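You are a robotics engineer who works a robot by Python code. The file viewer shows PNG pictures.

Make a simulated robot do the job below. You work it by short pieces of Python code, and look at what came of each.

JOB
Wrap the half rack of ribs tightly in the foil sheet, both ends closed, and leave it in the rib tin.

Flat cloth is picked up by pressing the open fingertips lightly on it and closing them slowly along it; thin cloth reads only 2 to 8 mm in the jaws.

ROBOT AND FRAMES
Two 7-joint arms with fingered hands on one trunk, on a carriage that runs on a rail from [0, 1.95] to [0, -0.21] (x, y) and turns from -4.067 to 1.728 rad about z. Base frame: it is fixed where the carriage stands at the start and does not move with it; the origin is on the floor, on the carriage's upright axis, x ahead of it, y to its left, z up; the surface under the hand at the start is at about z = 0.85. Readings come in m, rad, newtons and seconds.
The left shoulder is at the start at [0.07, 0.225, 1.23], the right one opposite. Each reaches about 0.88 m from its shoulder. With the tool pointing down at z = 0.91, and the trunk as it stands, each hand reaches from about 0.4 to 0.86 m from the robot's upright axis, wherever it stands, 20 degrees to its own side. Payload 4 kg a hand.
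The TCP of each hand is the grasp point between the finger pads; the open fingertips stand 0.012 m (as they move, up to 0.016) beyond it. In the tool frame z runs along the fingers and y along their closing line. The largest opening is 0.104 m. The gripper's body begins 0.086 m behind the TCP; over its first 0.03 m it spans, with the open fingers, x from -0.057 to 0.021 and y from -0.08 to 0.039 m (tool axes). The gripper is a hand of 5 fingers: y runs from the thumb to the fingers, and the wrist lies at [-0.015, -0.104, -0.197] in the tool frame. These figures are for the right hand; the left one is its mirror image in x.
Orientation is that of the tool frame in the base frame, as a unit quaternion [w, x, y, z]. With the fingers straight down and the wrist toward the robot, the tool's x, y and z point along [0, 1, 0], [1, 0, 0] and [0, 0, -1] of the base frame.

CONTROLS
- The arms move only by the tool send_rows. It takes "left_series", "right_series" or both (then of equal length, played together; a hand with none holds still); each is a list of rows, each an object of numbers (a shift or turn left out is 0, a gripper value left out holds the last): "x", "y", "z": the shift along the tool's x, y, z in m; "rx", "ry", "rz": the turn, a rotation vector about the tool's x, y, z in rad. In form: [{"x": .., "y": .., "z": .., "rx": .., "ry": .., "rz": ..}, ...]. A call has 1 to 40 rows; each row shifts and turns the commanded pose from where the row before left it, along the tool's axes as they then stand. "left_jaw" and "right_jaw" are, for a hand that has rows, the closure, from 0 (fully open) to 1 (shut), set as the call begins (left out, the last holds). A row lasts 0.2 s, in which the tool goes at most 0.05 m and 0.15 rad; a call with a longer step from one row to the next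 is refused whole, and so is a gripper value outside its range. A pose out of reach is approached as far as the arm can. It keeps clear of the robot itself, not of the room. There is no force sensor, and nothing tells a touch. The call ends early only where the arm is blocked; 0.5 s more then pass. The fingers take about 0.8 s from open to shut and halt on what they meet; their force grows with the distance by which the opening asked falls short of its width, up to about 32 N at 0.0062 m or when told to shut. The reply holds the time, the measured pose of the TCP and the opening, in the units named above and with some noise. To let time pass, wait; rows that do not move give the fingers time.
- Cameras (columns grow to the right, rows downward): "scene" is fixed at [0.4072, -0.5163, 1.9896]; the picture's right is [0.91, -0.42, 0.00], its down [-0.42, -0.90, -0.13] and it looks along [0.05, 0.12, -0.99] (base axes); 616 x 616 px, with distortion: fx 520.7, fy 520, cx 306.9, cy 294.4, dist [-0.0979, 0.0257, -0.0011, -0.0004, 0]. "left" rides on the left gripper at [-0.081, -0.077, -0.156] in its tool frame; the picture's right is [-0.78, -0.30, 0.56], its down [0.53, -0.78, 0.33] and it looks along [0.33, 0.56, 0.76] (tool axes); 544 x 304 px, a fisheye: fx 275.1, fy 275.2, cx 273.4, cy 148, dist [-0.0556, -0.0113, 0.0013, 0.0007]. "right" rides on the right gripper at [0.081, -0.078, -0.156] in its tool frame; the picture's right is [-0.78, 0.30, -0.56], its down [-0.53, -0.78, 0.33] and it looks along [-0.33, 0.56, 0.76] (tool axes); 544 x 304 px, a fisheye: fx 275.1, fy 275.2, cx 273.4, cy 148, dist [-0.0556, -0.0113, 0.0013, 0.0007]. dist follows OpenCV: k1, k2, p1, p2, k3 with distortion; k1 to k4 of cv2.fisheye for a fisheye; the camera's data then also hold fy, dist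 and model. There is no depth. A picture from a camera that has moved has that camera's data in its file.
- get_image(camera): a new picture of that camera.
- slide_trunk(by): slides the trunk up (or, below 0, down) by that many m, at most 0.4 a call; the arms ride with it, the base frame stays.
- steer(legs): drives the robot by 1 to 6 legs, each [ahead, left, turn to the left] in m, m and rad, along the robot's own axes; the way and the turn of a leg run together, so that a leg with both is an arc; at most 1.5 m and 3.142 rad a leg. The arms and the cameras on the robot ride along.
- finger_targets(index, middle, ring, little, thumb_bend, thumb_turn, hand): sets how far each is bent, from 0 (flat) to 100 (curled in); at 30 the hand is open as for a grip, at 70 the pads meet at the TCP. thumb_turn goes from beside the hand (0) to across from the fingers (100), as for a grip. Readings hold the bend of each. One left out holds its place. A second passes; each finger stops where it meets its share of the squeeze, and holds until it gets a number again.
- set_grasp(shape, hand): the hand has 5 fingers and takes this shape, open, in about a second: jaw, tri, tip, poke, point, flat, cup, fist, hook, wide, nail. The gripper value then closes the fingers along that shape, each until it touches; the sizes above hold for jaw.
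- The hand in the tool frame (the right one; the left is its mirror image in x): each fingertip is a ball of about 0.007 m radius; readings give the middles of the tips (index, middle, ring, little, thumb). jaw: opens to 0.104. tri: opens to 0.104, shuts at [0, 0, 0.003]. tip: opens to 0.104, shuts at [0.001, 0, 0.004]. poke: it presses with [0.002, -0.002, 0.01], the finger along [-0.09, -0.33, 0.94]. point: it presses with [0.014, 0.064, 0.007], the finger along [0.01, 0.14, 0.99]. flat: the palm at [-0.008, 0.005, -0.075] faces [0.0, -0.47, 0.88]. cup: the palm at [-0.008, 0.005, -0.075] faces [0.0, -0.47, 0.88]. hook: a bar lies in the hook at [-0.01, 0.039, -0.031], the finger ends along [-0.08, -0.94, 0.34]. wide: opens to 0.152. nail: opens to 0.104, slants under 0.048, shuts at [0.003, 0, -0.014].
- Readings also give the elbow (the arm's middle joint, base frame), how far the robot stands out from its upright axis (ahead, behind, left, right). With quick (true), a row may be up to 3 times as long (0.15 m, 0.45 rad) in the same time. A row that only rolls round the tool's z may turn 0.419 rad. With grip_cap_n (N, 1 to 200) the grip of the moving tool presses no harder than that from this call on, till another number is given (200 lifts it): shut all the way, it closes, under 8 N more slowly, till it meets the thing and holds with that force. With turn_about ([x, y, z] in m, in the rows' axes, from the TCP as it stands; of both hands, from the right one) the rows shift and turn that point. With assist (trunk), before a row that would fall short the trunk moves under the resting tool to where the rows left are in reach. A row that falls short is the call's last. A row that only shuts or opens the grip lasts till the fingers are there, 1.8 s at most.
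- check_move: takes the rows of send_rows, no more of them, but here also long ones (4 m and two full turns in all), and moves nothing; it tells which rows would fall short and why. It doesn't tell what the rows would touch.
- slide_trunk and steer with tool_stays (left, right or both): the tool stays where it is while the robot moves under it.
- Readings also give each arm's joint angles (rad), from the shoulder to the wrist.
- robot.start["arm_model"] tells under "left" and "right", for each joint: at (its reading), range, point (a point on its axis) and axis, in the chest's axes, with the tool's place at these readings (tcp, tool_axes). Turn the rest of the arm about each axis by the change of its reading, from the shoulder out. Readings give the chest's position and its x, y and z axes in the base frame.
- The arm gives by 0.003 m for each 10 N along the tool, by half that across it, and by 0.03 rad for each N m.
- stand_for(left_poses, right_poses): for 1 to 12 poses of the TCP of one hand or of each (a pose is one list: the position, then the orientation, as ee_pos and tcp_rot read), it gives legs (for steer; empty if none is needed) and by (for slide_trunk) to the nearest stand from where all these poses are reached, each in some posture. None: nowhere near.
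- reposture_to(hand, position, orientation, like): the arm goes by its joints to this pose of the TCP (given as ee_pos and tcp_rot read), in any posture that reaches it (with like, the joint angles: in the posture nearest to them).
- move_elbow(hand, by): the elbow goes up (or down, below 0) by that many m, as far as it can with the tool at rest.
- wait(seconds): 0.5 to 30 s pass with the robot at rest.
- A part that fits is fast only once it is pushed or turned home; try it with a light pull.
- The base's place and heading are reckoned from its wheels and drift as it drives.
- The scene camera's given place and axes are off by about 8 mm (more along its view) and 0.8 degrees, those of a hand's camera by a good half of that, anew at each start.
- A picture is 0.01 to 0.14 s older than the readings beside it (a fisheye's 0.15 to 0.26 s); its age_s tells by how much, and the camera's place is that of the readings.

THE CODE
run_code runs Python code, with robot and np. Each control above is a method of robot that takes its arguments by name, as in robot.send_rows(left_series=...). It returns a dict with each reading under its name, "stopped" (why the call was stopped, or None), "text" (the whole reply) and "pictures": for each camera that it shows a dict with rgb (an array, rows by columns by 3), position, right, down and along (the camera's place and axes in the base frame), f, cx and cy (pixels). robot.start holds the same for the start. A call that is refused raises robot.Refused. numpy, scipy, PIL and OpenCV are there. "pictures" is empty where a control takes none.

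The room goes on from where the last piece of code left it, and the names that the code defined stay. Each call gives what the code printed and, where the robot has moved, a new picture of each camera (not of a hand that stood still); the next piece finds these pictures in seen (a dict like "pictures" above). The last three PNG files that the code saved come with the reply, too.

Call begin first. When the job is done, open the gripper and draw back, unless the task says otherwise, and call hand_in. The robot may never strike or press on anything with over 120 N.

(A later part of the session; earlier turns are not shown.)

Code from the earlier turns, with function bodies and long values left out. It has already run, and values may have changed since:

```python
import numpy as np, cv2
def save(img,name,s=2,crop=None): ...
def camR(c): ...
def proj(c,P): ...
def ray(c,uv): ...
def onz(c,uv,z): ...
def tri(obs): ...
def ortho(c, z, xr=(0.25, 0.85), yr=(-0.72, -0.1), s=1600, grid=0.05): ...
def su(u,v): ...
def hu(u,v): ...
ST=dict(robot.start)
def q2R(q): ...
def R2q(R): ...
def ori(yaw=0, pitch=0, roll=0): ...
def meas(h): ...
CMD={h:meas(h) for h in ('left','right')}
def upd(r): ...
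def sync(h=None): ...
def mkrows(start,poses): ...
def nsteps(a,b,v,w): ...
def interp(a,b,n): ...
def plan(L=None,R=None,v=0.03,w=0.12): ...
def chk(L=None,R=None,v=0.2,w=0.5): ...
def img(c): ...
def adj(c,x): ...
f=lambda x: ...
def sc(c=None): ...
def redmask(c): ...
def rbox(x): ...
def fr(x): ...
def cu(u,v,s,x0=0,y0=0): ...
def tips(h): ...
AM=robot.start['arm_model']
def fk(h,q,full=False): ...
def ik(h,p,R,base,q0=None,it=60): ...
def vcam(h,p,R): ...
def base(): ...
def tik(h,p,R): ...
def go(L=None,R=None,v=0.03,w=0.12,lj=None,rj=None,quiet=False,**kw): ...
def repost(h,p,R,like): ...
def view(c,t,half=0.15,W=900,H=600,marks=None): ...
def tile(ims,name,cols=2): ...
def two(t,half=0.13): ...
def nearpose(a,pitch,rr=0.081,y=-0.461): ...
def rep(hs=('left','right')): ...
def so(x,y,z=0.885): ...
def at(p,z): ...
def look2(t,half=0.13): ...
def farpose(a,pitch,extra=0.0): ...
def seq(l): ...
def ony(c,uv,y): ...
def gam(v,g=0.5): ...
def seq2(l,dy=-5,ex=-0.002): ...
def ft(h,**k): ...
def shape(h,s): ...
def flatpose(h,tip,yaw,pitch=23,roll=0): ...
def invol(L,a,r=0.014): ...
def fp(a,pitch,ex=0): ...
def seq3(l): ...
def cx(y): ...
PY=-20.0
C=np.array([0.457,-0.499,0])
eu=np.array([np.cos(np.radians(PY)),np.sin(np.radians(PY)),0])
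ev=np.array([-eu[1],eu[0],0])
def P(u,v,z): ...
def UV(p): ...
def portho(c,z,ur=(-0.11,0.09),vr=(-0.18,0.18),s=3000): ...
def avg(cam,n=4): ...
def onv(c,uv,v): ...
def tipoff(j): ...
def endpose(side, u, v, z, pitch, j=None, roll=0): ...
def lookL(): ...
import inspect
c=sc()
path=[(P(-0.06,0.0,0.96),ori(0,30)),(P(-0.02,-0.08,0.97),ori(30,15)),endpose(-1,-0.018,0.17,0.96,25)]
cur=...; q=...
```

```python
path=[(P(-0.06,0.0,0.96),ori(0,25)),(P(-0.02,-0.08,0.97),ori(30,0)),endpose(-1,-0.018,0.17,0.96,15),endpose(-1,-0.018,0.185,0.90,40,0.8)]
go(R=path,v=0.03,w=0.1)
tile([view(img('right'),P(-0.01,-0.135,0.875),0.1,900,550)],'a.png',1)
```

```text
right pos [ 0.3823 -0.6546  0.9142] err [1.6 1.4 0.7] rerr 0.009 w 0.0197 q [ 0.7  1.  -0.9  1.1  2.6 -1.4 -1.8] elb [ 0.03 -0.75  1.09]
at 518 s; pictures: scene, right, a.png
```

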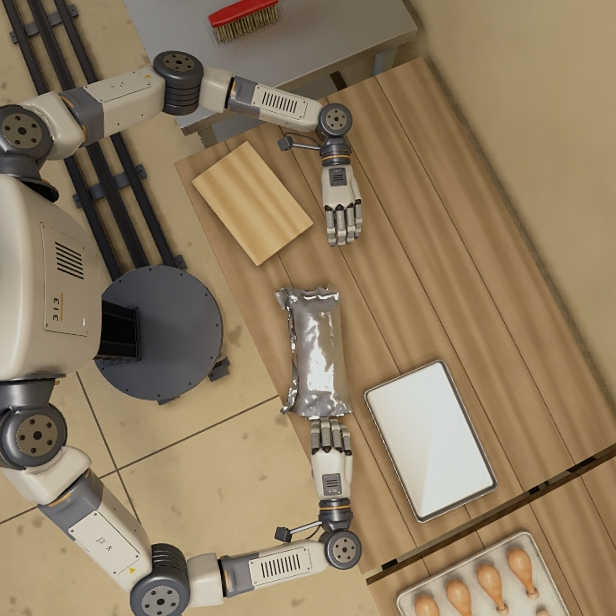

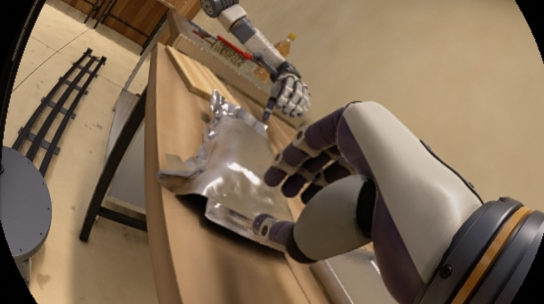

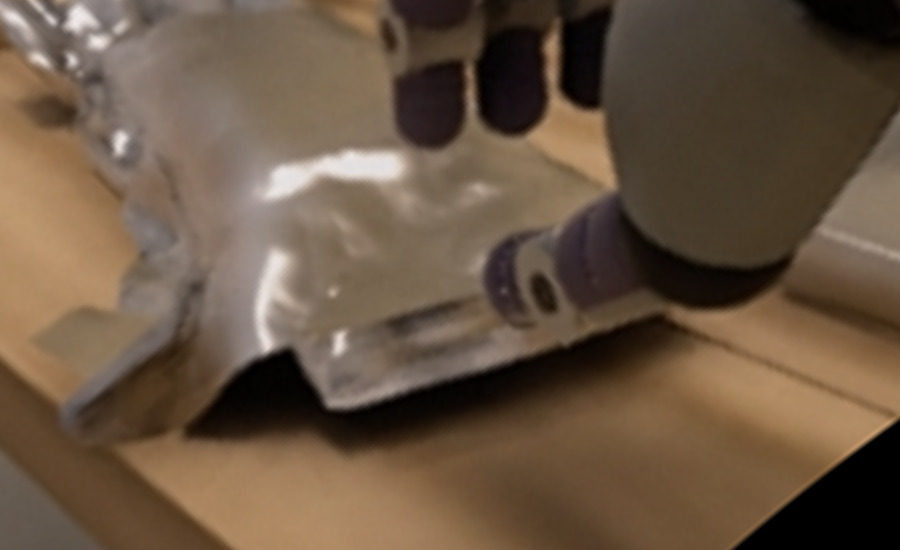

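```python
ca=avg('right')
go(R=endpose(-1,-0.005,0.20,0.866,46,0.8),v=0.02,w=0.08)
cb=avg('right'); print(UV(ca['position']),UV(cb['position']))
tile([view(cb,P(-0.01,-0.14,0.87),0.09,1000,550)],'a.png',1)
```

```text
right pos [ 0.3881 -0.676   0.8812] err [ 0.8 -0.1  0.6] rerr 0.004 w 0.0197 q [ 0.7  0.8 -0.9  0.8  2.6 -1.7 -1.9] elb [ 0.07 -0.73  1.06]
[[-0.1021 -0.3316  0.9818]] [[-0.0873 -0.3564  0.9332]]
at 519 s; pictures: scene, right, a.png
```

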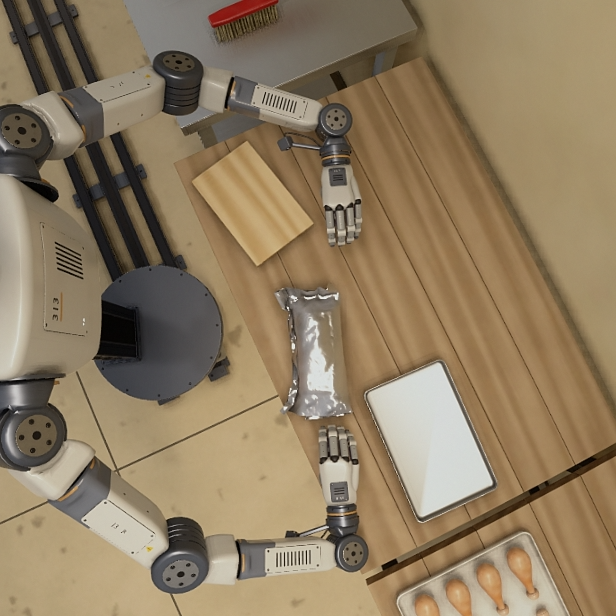

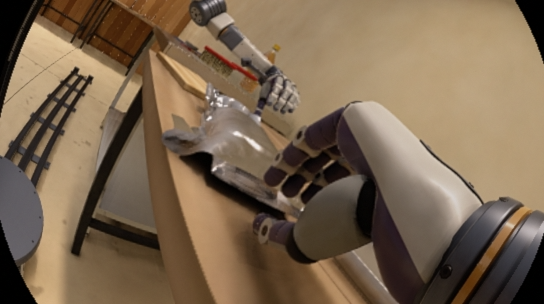

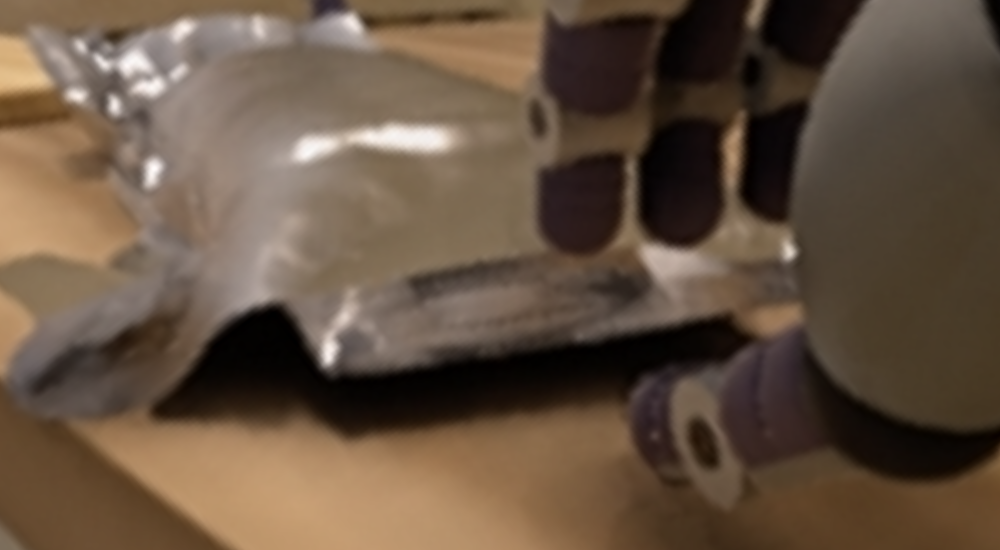

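```python
va=view(ca,P(-0.01,-0.135,0.875),0.1,900,550); vb=view(cb,P(-0.01,-0.14,0.87),0.09,1000,550)
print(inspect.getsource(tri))
for a,b in [((330,408),(330,375)),((288,348),(275,305)),((65,415),(10,375)),((190,430),(155,412)),((340,445),(345,432))]:
    r=tri([(va,a),(vb,b)]) if False else None
    try: r=tri(va,a,vb,b)
    except Exception as e: r=tri([va,vb],[a,b])
    print(r, UV(r[0] if isinstance(r,tuple) else r))
g=vb['rgb'].astype(float)/255; 
tile([(g**0.5*255).astype(np.uint8)],'a.png',1)
```

```text
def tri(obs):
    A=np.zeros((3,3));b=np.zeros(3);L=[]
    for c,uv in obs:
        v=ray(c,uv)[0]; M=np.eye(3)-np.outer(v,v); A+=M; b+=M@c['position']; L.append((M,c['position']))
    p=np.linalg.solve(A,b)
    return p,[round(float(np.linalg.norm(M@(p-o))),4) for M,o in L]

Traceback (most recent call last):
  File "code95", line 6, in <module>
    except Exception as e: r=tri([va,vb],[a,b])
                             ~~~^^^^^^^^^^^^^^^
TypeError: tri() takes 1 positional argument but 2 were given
at 519 s; pictures: none, as the robot has not moved
```

```python
for a,b in [((330,408),(330,375)),((288,348),(275,305)),((65,415),(10,375)),((190,430),(155,412)),((340,445),(345,432))]:
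    r=tri([(va,a),(vb,b)])
    print(r[1], UV(r[0]), UV(onz(vb,b,0.8505)))
g=vb['rgb'].astype(float)/255; 
tile([(g**0.5*255).astype(np.uint8)],'a.png',1)
```

```text
[0.0003, 0.0003] [[-0.0439 -0.1496  0.8582]] [[-0.0392 -0.1283  0.8505]]
[0.0006, 0.0006] [[-0.0503 -0.1409  0.8689]] [[-0.0406 -0.0799  0.8505]]
[0.0002, 0.0002] [[-0.0941 -0.1271  0.8568]] [[-0.0949 -0.1084  0.8505]]
[0.0006, 0.0006] [[-0.0706 -0.1317  0.8488]] [[-0.0715 -0.1367  0.8505]]
[0.0004, 0.0004] [[-0.0412 -0.1469  0.8465]] [[-0.0429 -0.1564  0.8505]]
at 519 s; pictures: a.png
```

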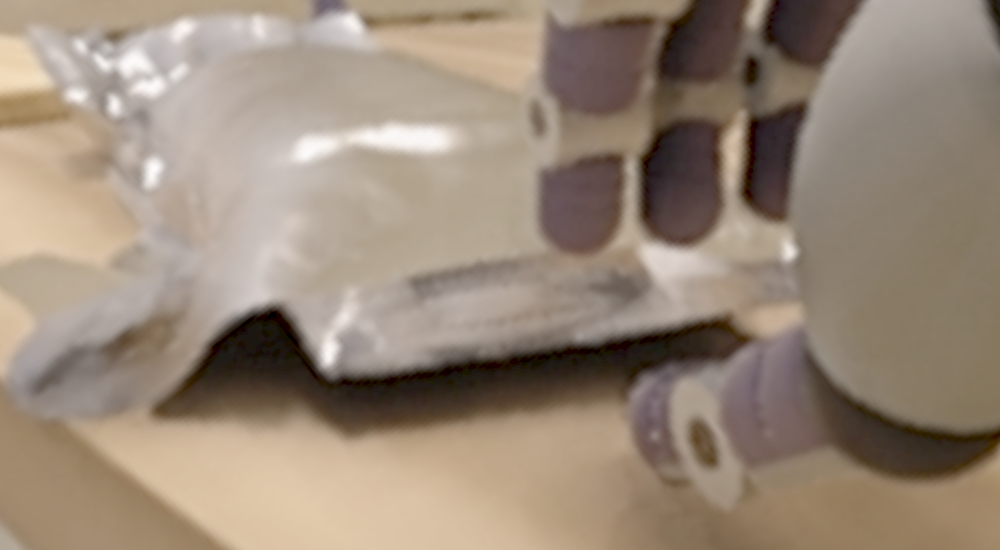

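```python
u0=-0.018
go(R=endpose(-1,u0,0.185,0.875,42,0.45),rj=0.45,v=0.015,w=0.08,grip_cap_n=12)
go(R=endpose(-1,u0,0.165,0.8585,42,0.45),v=0.01,w=0.08)
def lookR(): return view(img('right'),P(-0.01,-0.13,0.875),0.085,700,450)
a=lookR(); print(UV(tips('right')))
go(R=endpose(-1,u0,0.145,0.8585,42,0.45),v=0.005,w=0.08)
b=lookR()
go(R=endpose(-1,u0,0.132,0.8585,42,0.45),v=0.005,w=0.08)
c=lookR(); print(UV(tips('right')))
tile([a,b,c,portho(sc(),0.88,s=1900)],'a.png',2)
```

```text
right pos [ 0.3843 -0.6422  0.902 ] err [-0.9  1.5  0.9] rerr 0.006 w 0.0557 q [ 0.6  0.9 -0.8  1.1  2.5 -1.5 -1.8] elb [ 0.03 -0.74  1.07]
right pos [ 0.3921 -0.6226  0.8849] err [0.1 2.3 0.3] rerr 0.007 w 0.0555 q [ 0.6  0.9 -0.8  1.1  2.5 -1.4 -1.8] elb [ 0.04 -0.73  1.06]
[[-0.0248 -0.1099  0.9051]
 [-0.0084 -0.109   0.9057]
 [ 0.0088 -0.1116  0.9091]
 [ 0.0225 -0.1188  0.9196]
 [-0.0182 -0.1631  0.8582]]
right pos [ 0.3975 -0.6075  0.886 ] err [-1.4 -1.4  1.4] rerr 0.007 w 0.0581 q [ 0.6  0.9 -0.8  1.2  2.5 -1.4 -1.8] elb [ 0.04 -0.73  1.05]
right pos [ 0.4021 -0.5949  0.8854] err [-1.2 -1.   0.8] rerr 0.009 w 0.0573 q [ 0.6  0.9 -0.8  1.2  2.5 -1.4 -1.8] elb [ 0.05 -0.73  1.05]
[[-0.025  -0.0804  0.9056]
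 [-0.0086 -0.0795  0.9062]
 [ 0.0086 -0.082   0.9095]
 [ 0.0224 -0.0892  0.9201]
 [-0.0184 -0.1338  0.8582]]
at 523 s; pictures: scene, right, a.png
```

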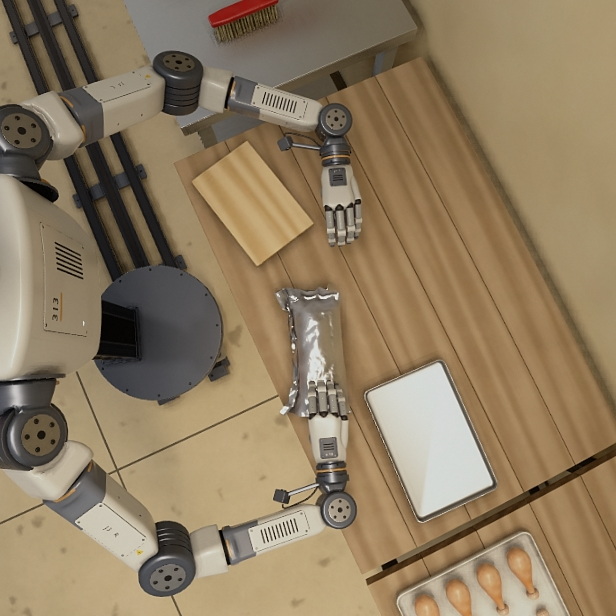

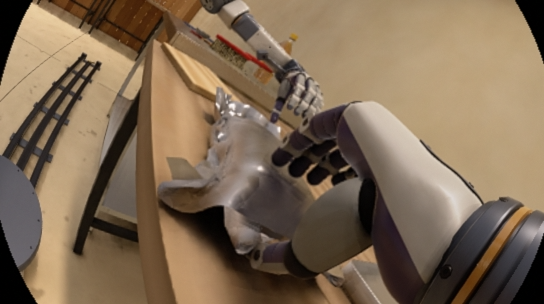

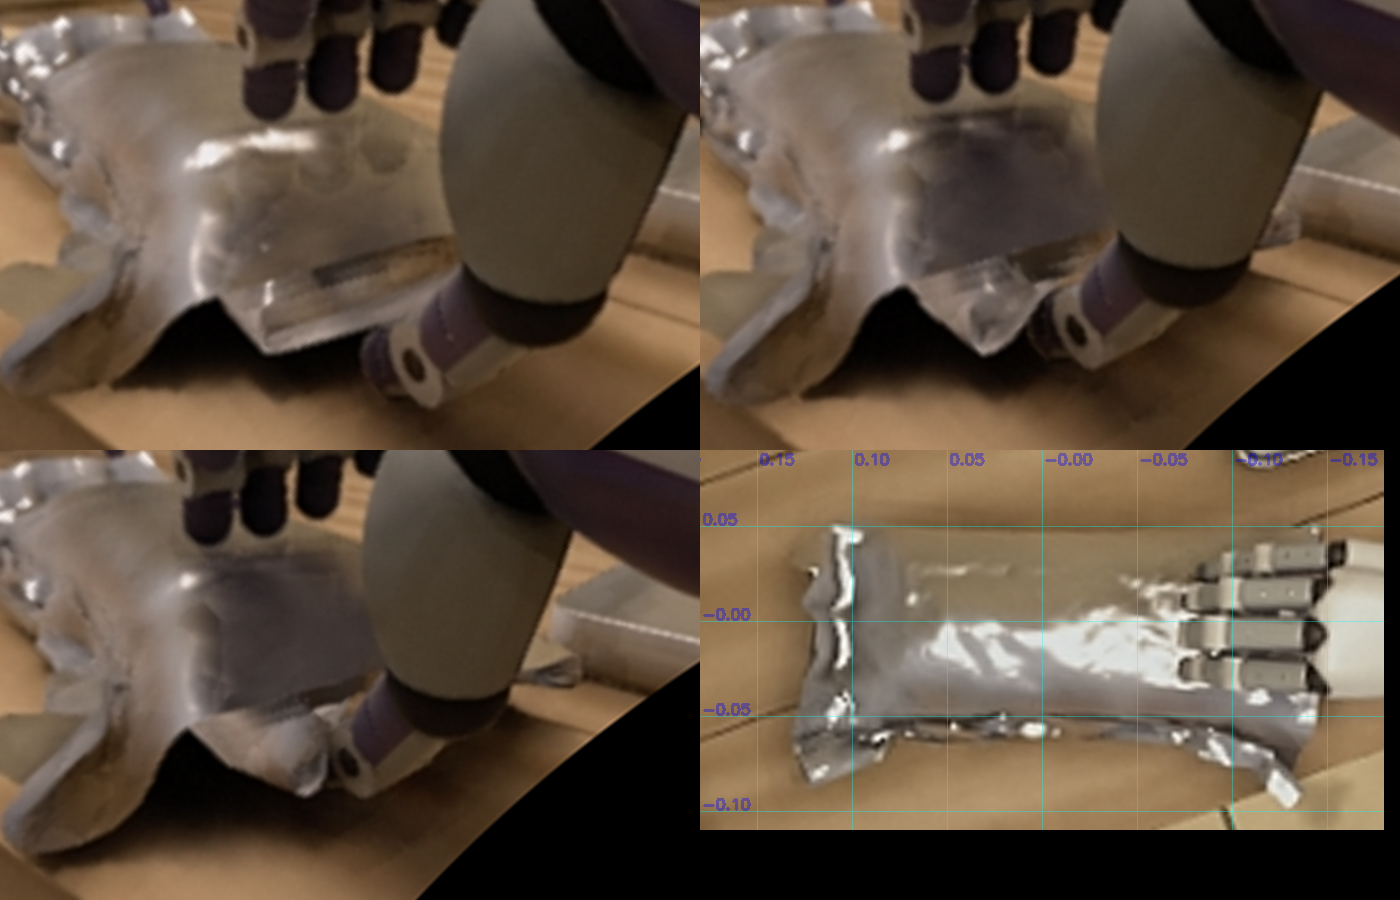

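```python
ims=[]
for j,vv,zz in [(0.6,0.130,0.859),(0.75,0.128,0.860),(0.88,0.127,0.861),(1.0,0.127,0.861)]:
    go(R=[endpose(-1,u0,vv,zz,42,j),(None,None),(None,None)],rj=j,v=0.004,w=0.08,grip_cap_n=12)
    ims.append(lookR()); print(UV(tips('right'))[[0,1,4]])
tile(ims,'a.png',2)
```

```text
right pos [ 0.402  -0.5969  0.8806] err [-0.   0.6  0.8] rerr 0.009 w 0.0295 q [ 0.6  0.9 -0.8  1.2  2.5 -1.4 -1.8] elb [ 0.05 -0.72  1.05]
[[-0.0249 -0.0938  0.8925]
 [-0.0077 -0.0911  0.8924]
 [-0.0187 -0.122   0.8671]]
STOPPED: stopped in row 4 (right hand): the arm was blocked; the commanded pose is now the measured one
t: 526.1
right joints allow a turn about the tool's z of: [1.396, -1.571]
stopped in row 4 (right hand): the arm was blocked; the commanded pose is now the measured one
right pos [ 0.4001 -0.6008  0.8787] err [-0.6  0.2  3.1] rerr 0.014 w 0.0202 q [ 0.6  0.9 -0.8  1.2  2.5 -1.4 -1.8] elb [ 0.05 -0.72  1.04]
Traceback (most recent call last):
  File "code98", line 3, in <module>
    go(R=[endpose(-1,u0,vv,zz,42,j),(None,None),(None,None)],rj=j,v=0.004,w=0.08,grip_cap_n=12)
    ~~^^^^^^^^^^^^^^^^^^^^^^^^^^^^^^^^^^^^^^^^^^^^^^^^^^^^^^^^^^^^^^^^^^^^^^^^^^^^^^^^^^^^^^^^^
  File "code15", line 14, in go
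    rep(out.keys()); sync(); raise RuntimeError('stopped/short')
                             ^^^^^^^^^^^^^^^^^^^^^^^^^^^^^^^^^^^
RuntimeError: stopped/short
at 526 s; pictures: scene, right
```

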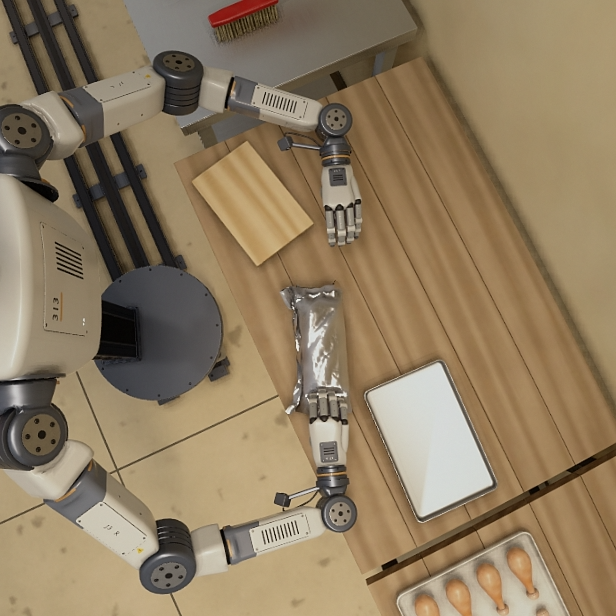

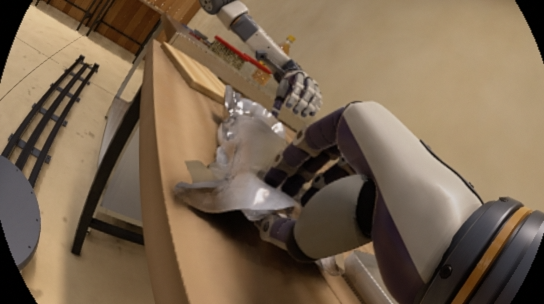

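```python
print(UV(tips('right')), ST['right_bend'])
tile([ims[0],lookR(),view(img('left'),P(0,0.1,0.875),0.12,700,450),portho(sc(),0.88,s=1900)],'a.png',2)
```

```text
[[-0.0248 -0.1023  0.8863]
 [-0.0083 -0.1007  0.8868]
 [ 0.0088 -0.105   0.8883]
 [ 0.024  -0.1137  0.8976]
 [-0.0178 -0.1243  0.8673]] [65.0, 63.0, 65.0, 67.0, 62.0, 100.0]
at 526 s; pictures: a.png
```

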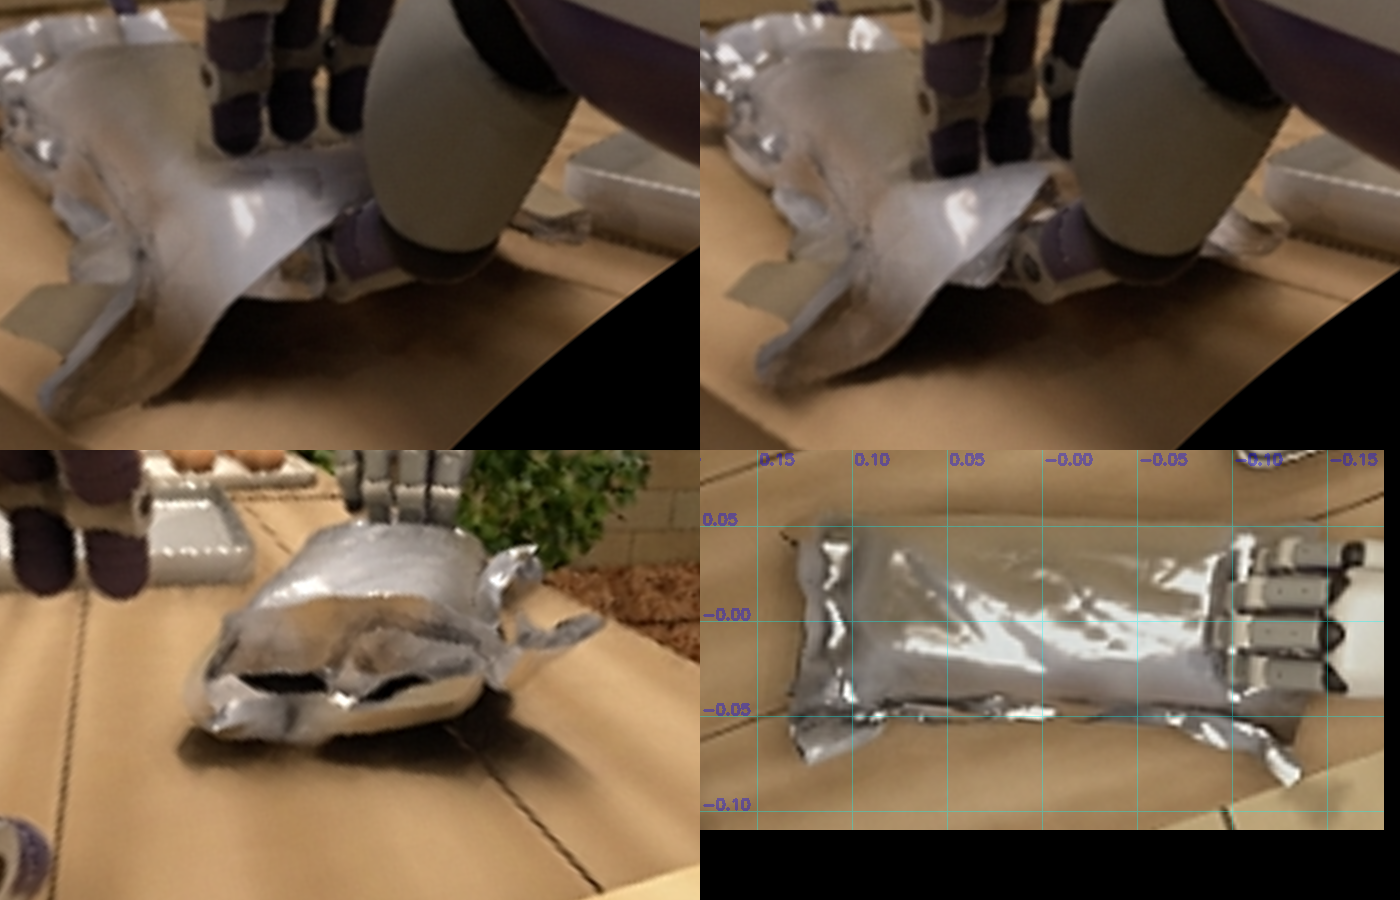

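```python
print(UV(CMD['right'][0]))
ims=[]
for j,vv,zz in [(0.88,0.118,0.877),(1.0,0.119,0.876)]:
    go(R=[endpose(-1,u0,vv,zz,40),(None,None),(None,None)],rj=j,v=0.003,w=0.05,grip_cap_n=12)
    ims.append(lookR()); print(UV(tips('right'))[[0,1,4]])
tile(ims,'a.png',2)
```

```text
[[-0.0187 -0.1151  0.8787]]
right pos [ 0.3995 -0.6046  0.8786] err [-0.2 -0.9  1.6] rerr 0.004 w 0.0114 q [ 0.6  0.9 -0.8  1.2  2.4 -1.4 -1.8] elb [ 0.05 -0.73  1.05]
[[-0.0234 -0.1093  0.8827]
 [-0.0068 -0.1086  0.8831]
 [-0.0194 -0.1213  0.8767]]
right pos [ 0.4003 -0.6056  0.8763] err [ 0.9 -0.9  0.3] rerr 0.004 w 0.008 q [ 0.6  0.9 -0.8  1.2  2.4 -1.4 -1.8] elb [ 0.05 -0.72  1.05]
[[-0.0223 -0.1108  0.8796]
 [-0.0057 -0.1103  0.8807]
 [-0.0172 -0.1225  0.8739]]
at 528 s; pictures: scene, right, a.png
```

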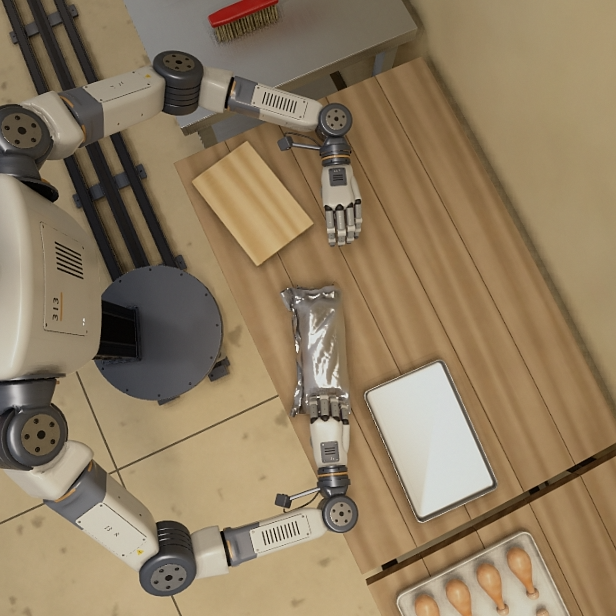

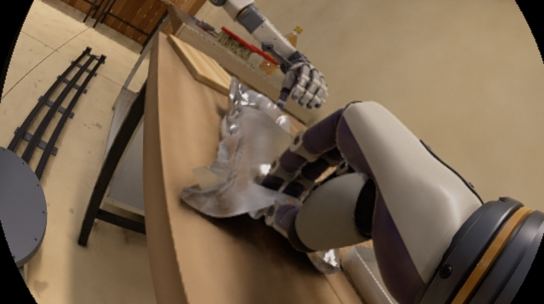

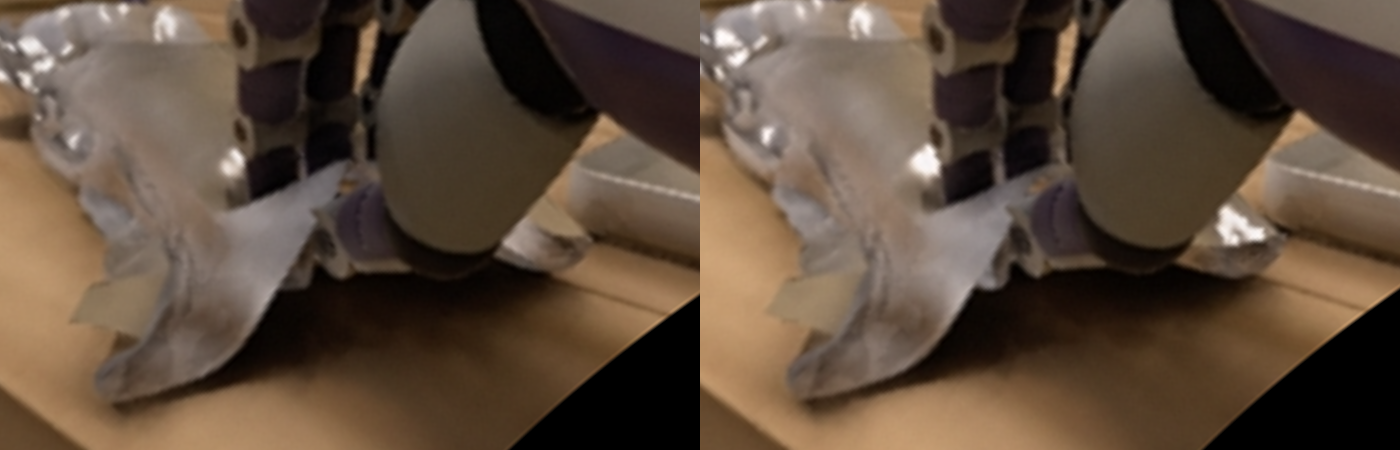

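```python
ims=[]
for pit,vv,zz in [(22,0.118,0.877),(0,0.115,0.879),(-12,0.113,0.883)]:
    go(R=endpose(-1,u0,vv,zz,pit),v=0.003,w=0.06)
    ims.append(lookR()); print(UV(tips('right'))[[0,1,4]])
ims.append(portho(sc(),0.88,s=1900))
tile(ims,'a.png',2)
```

```text
right pos [ 0.4008 -0.6049  0.878 ] err [ 1.1 -1.2  1. ] rerr 0.003 w 0.008 q [ 0.7  1.  -0.9  1.4  2.2 -1.2 -1.5] elb [ 0.04 -0.75  1.08]
[[-0.0221 -0.1094  0.8784]
 [-0.0055 -0.1086  0.8794]
 [-0.0171 -0.1217  0.8769]]
right pos [ 0.4027 -0.6034  0.8869] err [ 1.9 -2.5  7.9] rerr 0.020 w 0.0072 q [ 0.9  1.  -1.1  1.6  1.8 -1.2 -1.2] elb [ 0.06 -0.75  1.11]
[[-0.0207 -0.1078  0.8839]
 [-0.0041 -0.1115  0.8852]
 [-0.016  -0.1202  0.8854]]
right pos [ 0.4036 -0.5988  0.8914] err [2.2 0.2 8.4] rerr 0.023 w 0.0043 q [ 1.   0.9 -1.1  1.7  1.6 -1.3 -0.9] elb [ 0.08 -0.75  1.12]
[[-0.0218 -0.104   0.8858]
 [-0.0049 -0.1073  0.8885]
 [-0.0179 -0.1174  0.8918]]
at 536 s; pictures: scene, right, a.png
```

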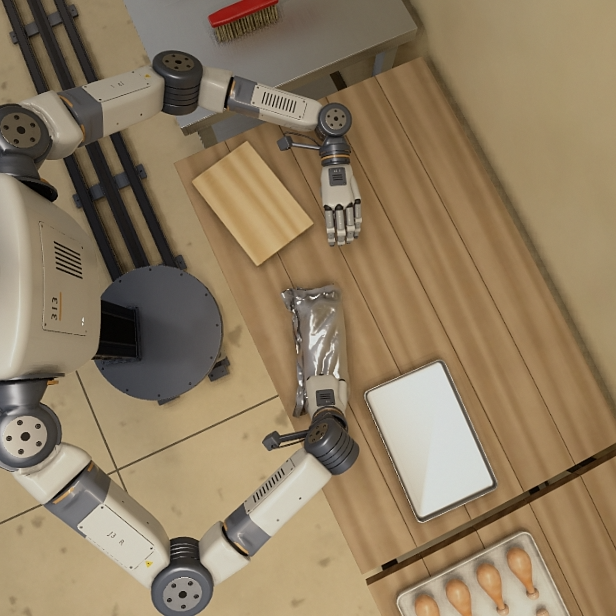

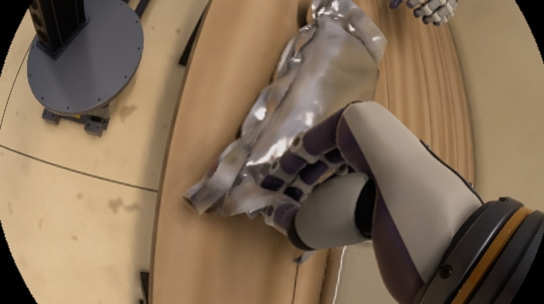

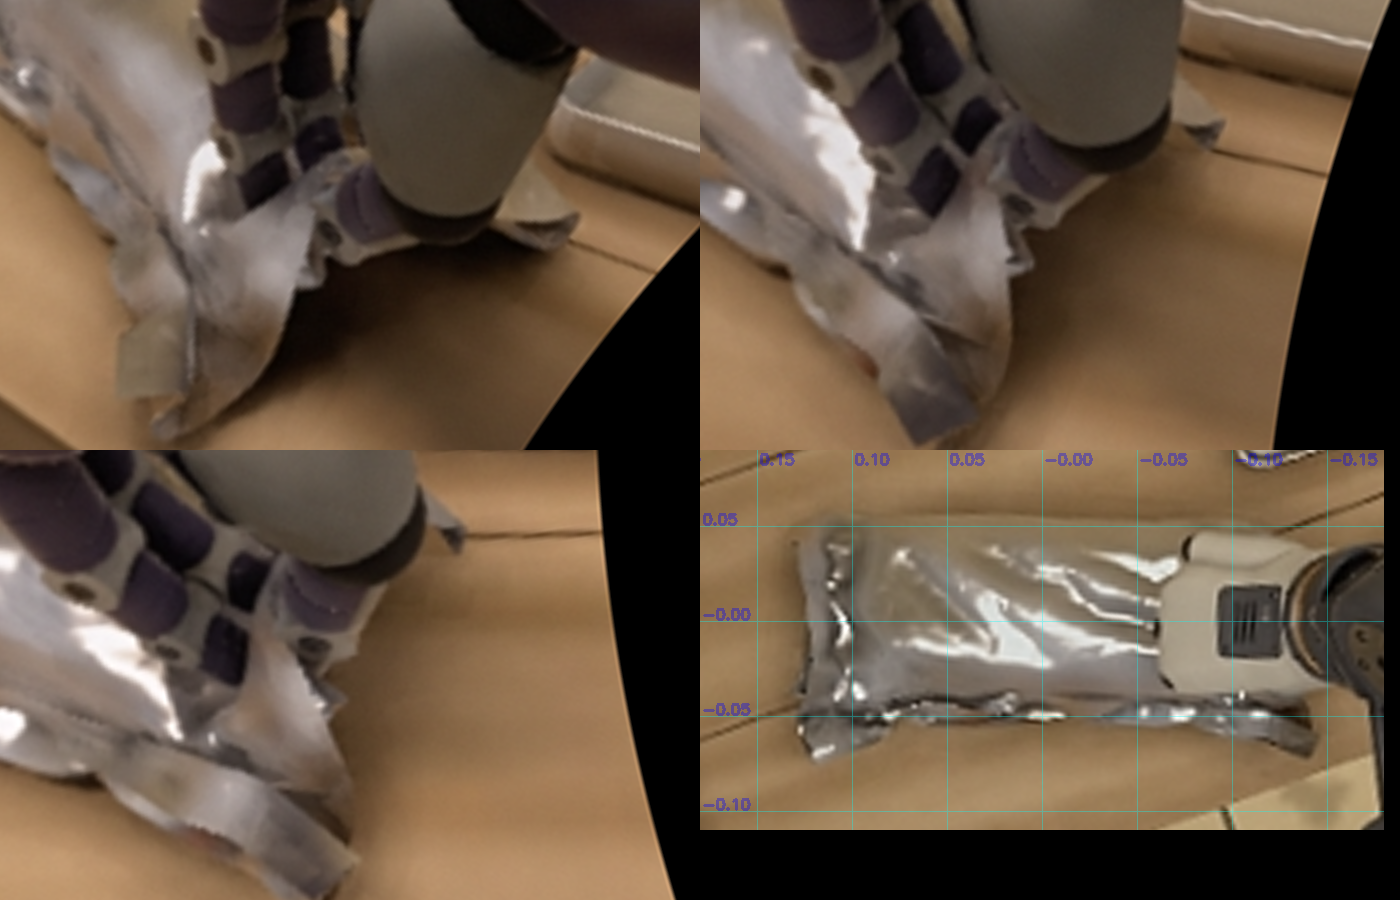

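```python
go(R=endpose(-1,u0,0.113,0.890,-12),v=0.003,w=0.06)
go(R=[(None,None)]*3,rj=0.86)
go(R=endpose(-1,u0,0.112,0.93,-8),v=0.006,w=0.06)
go(R=[endpose(-1,u0,0.16,0.94,15),endpose(-1,-0.005,0.20,0.866,46,0.8)],v=0.02,w=0.1)
cb=avg('right')
tile([view(cb,P(-0.01,-0.125,0.875),0.085,1000,550),portho(sc(),0.88,s=2700)],'a.png',1)
```

```text
right pos [ 0.4024 -0.6003  0.8922] err [ 1.  -1.3  2.2] rerr 0.011 w 0.0013 q [ 1.   0.9 -1.1  1.7  1.6 -1.3 -0.9] elb [ 0.09 -0.75  1.12]
right pos [ 0.4007 -0.6015  0.8923] err [-0.7 -2.5  2.3] rerr 0.011 w 0.0151 q [ 1.   0.9 -1.1  1.7  1.6 -1.3 -0.9] elb [ 0.09 -0.75  1.12]
right pos [ 0.4009 -0.5998  0.9313] err [-0.9 -1.7  1.3] rerr 0.003 w 0.0147 q [ 1.   1.  -1.1  1.7  1.7 -1.3 -1. ] elb [ 0.08 -0.76  1.13]
right pos [ 0.3873 -0.6761  0.882 ] err [ 0.  -0.2  1.4] rerr 0.007 w 0.0147 q [ 0.7  0.8 -0.8  0.8  2.5 -1.7 -1.9] elb [ 0.07 -0.73  1.05]
at 547 s; pictures: scene, right, a.png
```

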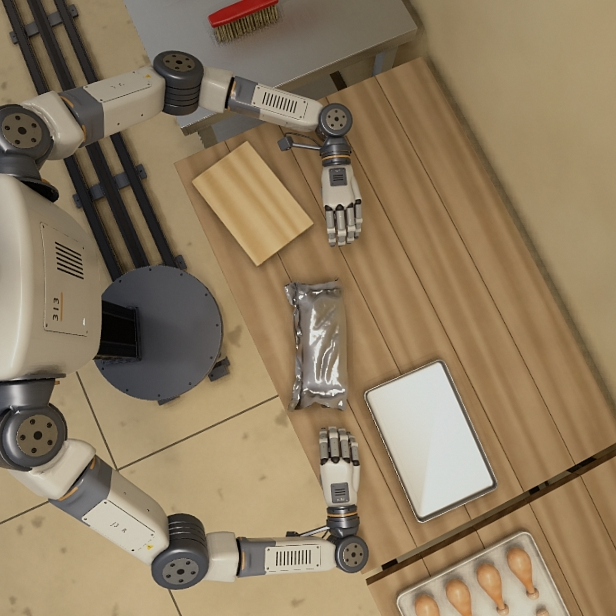

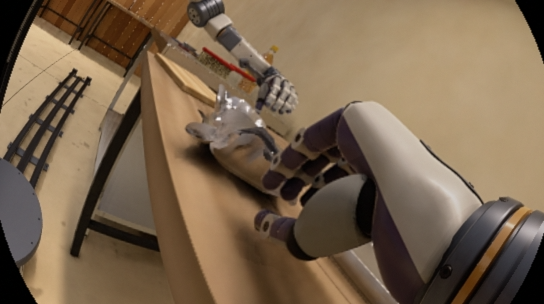

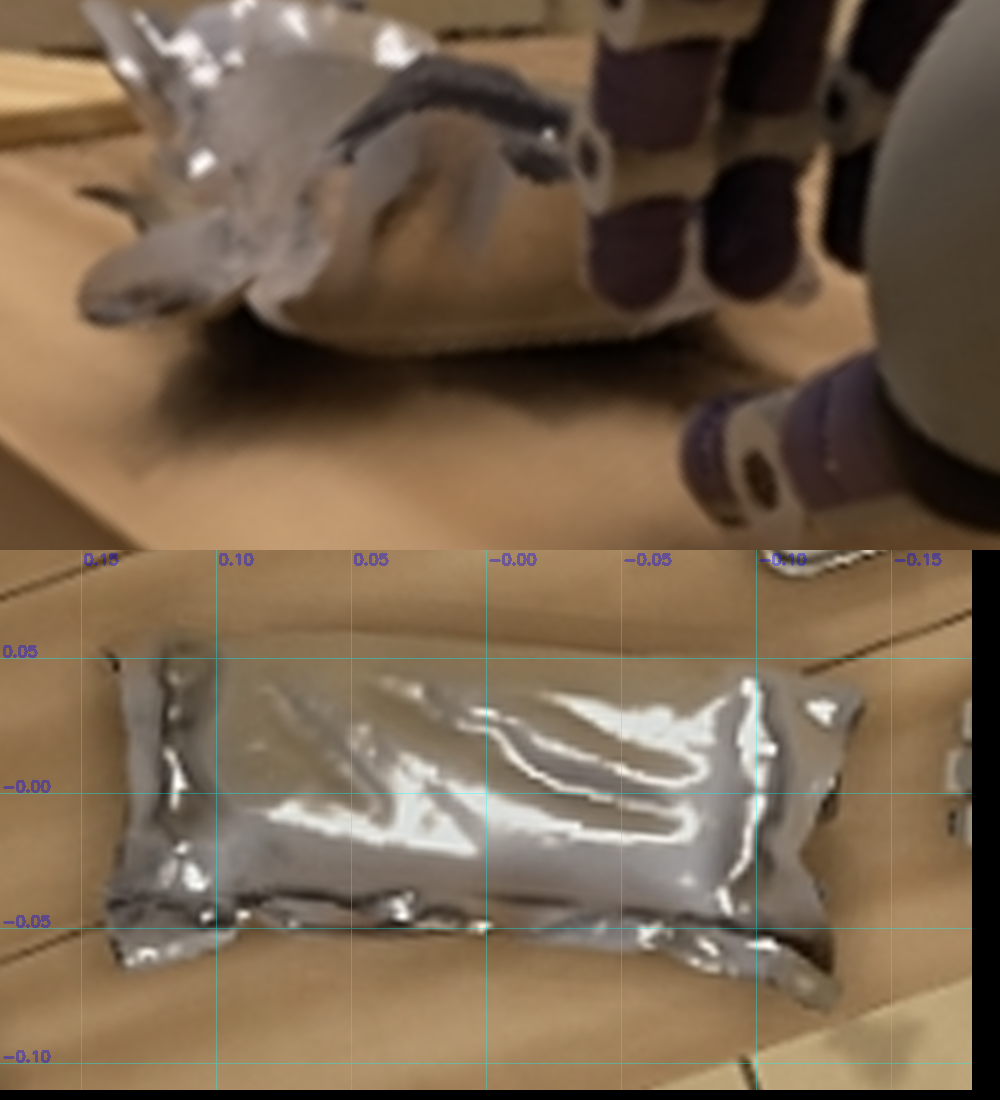

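```python
def setframe(du,dv,dyaw):
    global C,PY,eu,ev
    C=C+du*eu+dv*ev; PY+=dyaw
    a=np.radians(PY); eu=np.array([np.cos(a),np.sin(a),0]); ev=np.array([-np.sin(a),np.cos(a),0]); print(C,PY)
setframe(0.006,0.009,-2.5)
go(R=endpose(-1,0.03,0.20,0.89,42,0.8),v=0.02,w=0.1)
cb=avg('right')
tile([view(cb,P(-0.01,-0.12,0.875),0.085,1000,550),portho(avg('scene'),0.88,s=2700)],'a.png',1)
```

```text
[ 0.4657 -0.4926  0.    ] -22.5
right pos [ 0.4229 -0.6812  0.9047] err [ 1.8 -2.4  0.8] rerr 0.006 w 0.0147 q [ 0.8  0.8 -0.8  0.8  2.5 -1.6 -1.8] elb [ 0.09 -0.73  1.07]
at 548 s; pictures: scene, right, a.png
```

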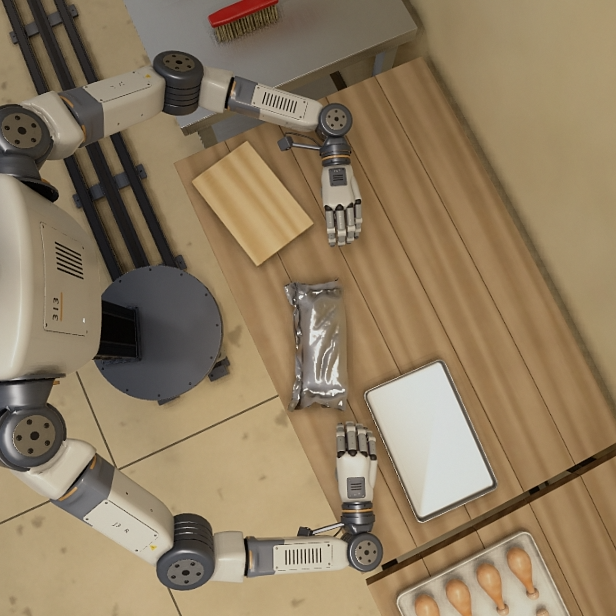

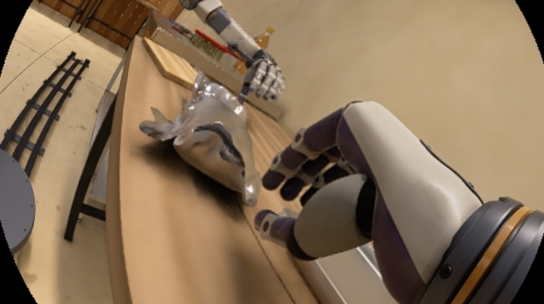

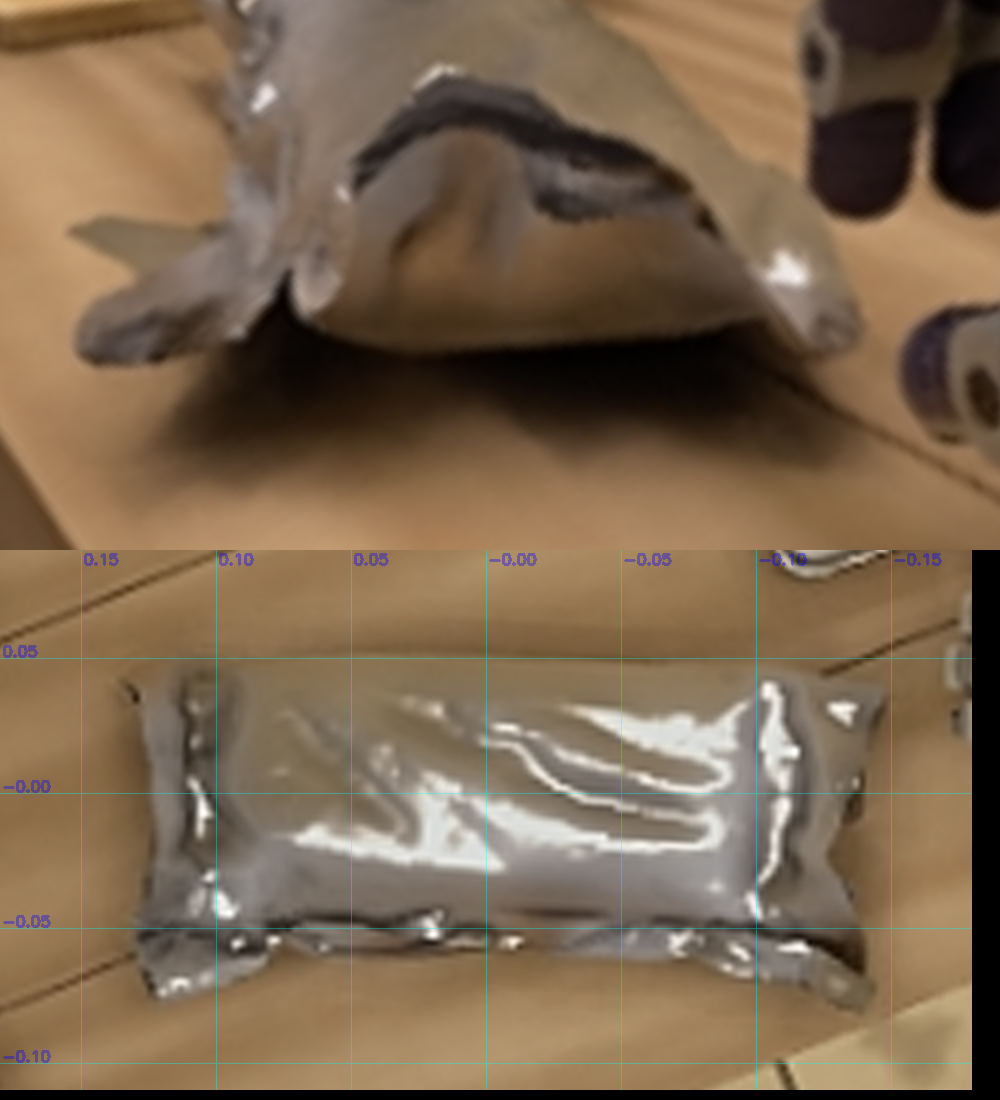

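```python
u0=0.020
go(R=[endpose(-1,u0,0.175,0.90,38,0.6),endpose(-1,u0,0.160,0.895,38,0.6)],rj=0.6,v=0.012,w=0.08,grip_cap_n=12)
go(R=endpose(-1,u0,0.158,0.860,38,0.6),v=0.006,w=0.08)
def lookR(): return view(img('right'),P(0.0,-0.125,0.875),0.085,700,450)
a=lookR(); print(UV(tips('right')))
go(R=endpose(-1,u0,0.148,0.859,40,0.6),v=0.004,w=0.08)
b=lookR(); print(UV(tips('right')))
tile([a,b],'a.png',2)
```

```text
right pos [ 0.4312 -0.6304  0.9165] err [ 0.6 -0.9  2. ] rerr 0.004 w 0.0413 q [ 0.7  0.9 -0.8  1.1  2.4 -1.4 -1.7] elb [ 0.07 -0.74  1.07]
right pos [ 0.4318 -0.6293  0.8802] err [ 0.4 -1.6  0.7] rerr 0.004 w 0.0413 q [ 0.7  0.8 -0.8  1.   2.4 -1.4 -1.8] elb [ 0.07 -0.72  1.06]
[[ 0.0158 -0.1149  0.8947]
 [ 0.0317 -0.1147  0.8941]
 [ 0.0496 -0.1161  0.898 ]
 [ 0.0636 -0.1233  0.9081]
 [ 0.0211 -0.1602  0.8594]]
right pos [ 0.4354 -0.6203  0.8809] err [ 0.4 -1.2  1.7] rerr 0.003 w 0.0413 q [ 0.7  0.8 -0.9  1.   2.5 -1.4 -1.8] elb [ 0.08 -0.72  1.05]
[[ 0.0156 -0.1057  0.8961]
 [ 0.0315 -0.1055  0.8956]
 [ 0.0494 -0.1069  0.8994]
 [ 0.0634 -0.1144  0.9093]
 [ 0.021  -0.1499  0.8595]]
at 552 s; pictures: scene, right, a.png
```

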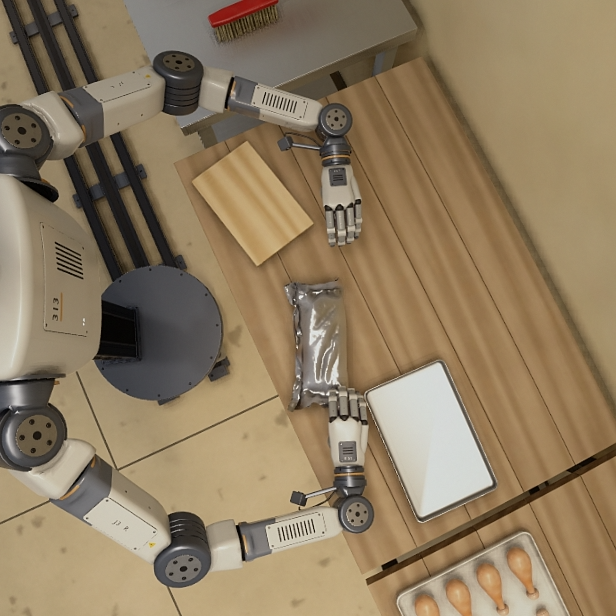

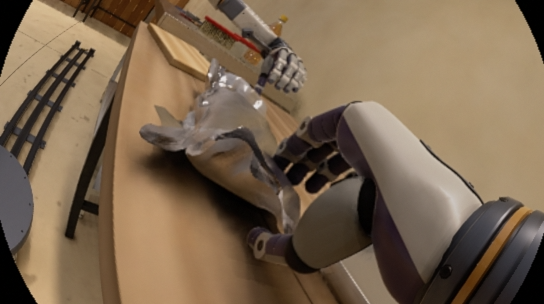

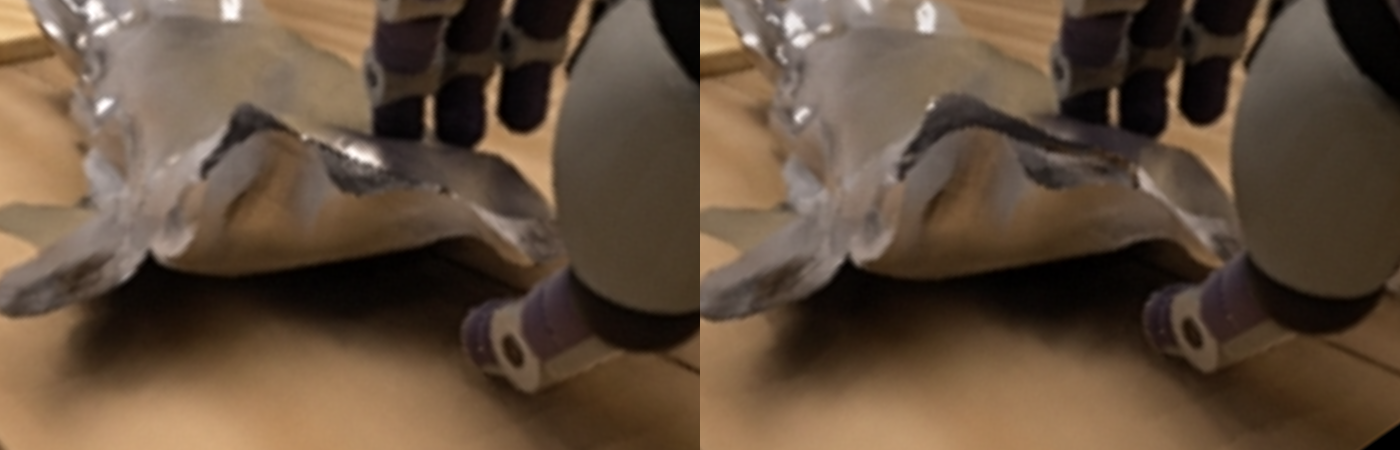

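```python
ims=[]
for j,vv,zz in [(0.75,0.123,0.881),(0.88,0.120,0.881),(1.0,0.119,0.881)]:
    go(R=[endpose(-1,u0,vv,zz,38),(None,None),(None,None)],rj=j,v=0.003,w=0.05,grip_cap_n=12)
    ims.append(lookR()); print(UV(tips('right'))[[0,1,4]])
tile(ims,'a.png',2)
```

```text
right pos [ 0.4372 -0.6153  0.881 ] err [ 0.1 -1.4  0. ] rerr 0.004 w 0.0253 q [ 0.7  0.8 -0.9  1.1  2.4 -1.4 -1.8] elb [ 0.08 -0.73  1.06]
[[ 0.0142 -0.1061  0.8902]
 [ 0.0315 -0.1065  0.8905]
 [ 0.0201 -0.1381  0.8663]]
right pos [ 0.4385 -0.6125  0.8812] err [ 0.2 -1.4  0.2] rerr 0.004 w 0.0111 q [ 0.7  0.8 -0.9  1.1  2.4 -1.3 -1.8] elb [ 0.08 -0.73  1.06]
[[ 0.0158 -0.1111  0.8861]
 [ 0.032  -0.1114  0.8844]
 [ 0.0202 -0.124   0.8783]]
right pos [ 0.4386 -0.6106  0.8831] err [-0.1 -0.4  2.1] rerr 0.004 w 0.0071 q [ 0.7  0.8 -0.9  1.1  2.4 -1.3 -1.8] elb [ 0.08 -0.73  1.06]
[[ 0.0137 -0.109   0.8868]
 [ 0.0314 -0.1129  0.886 ]
 [ 0.0191 -0.1219  0.8801]]
at 555 s; pictures: scene, right, a.png
```

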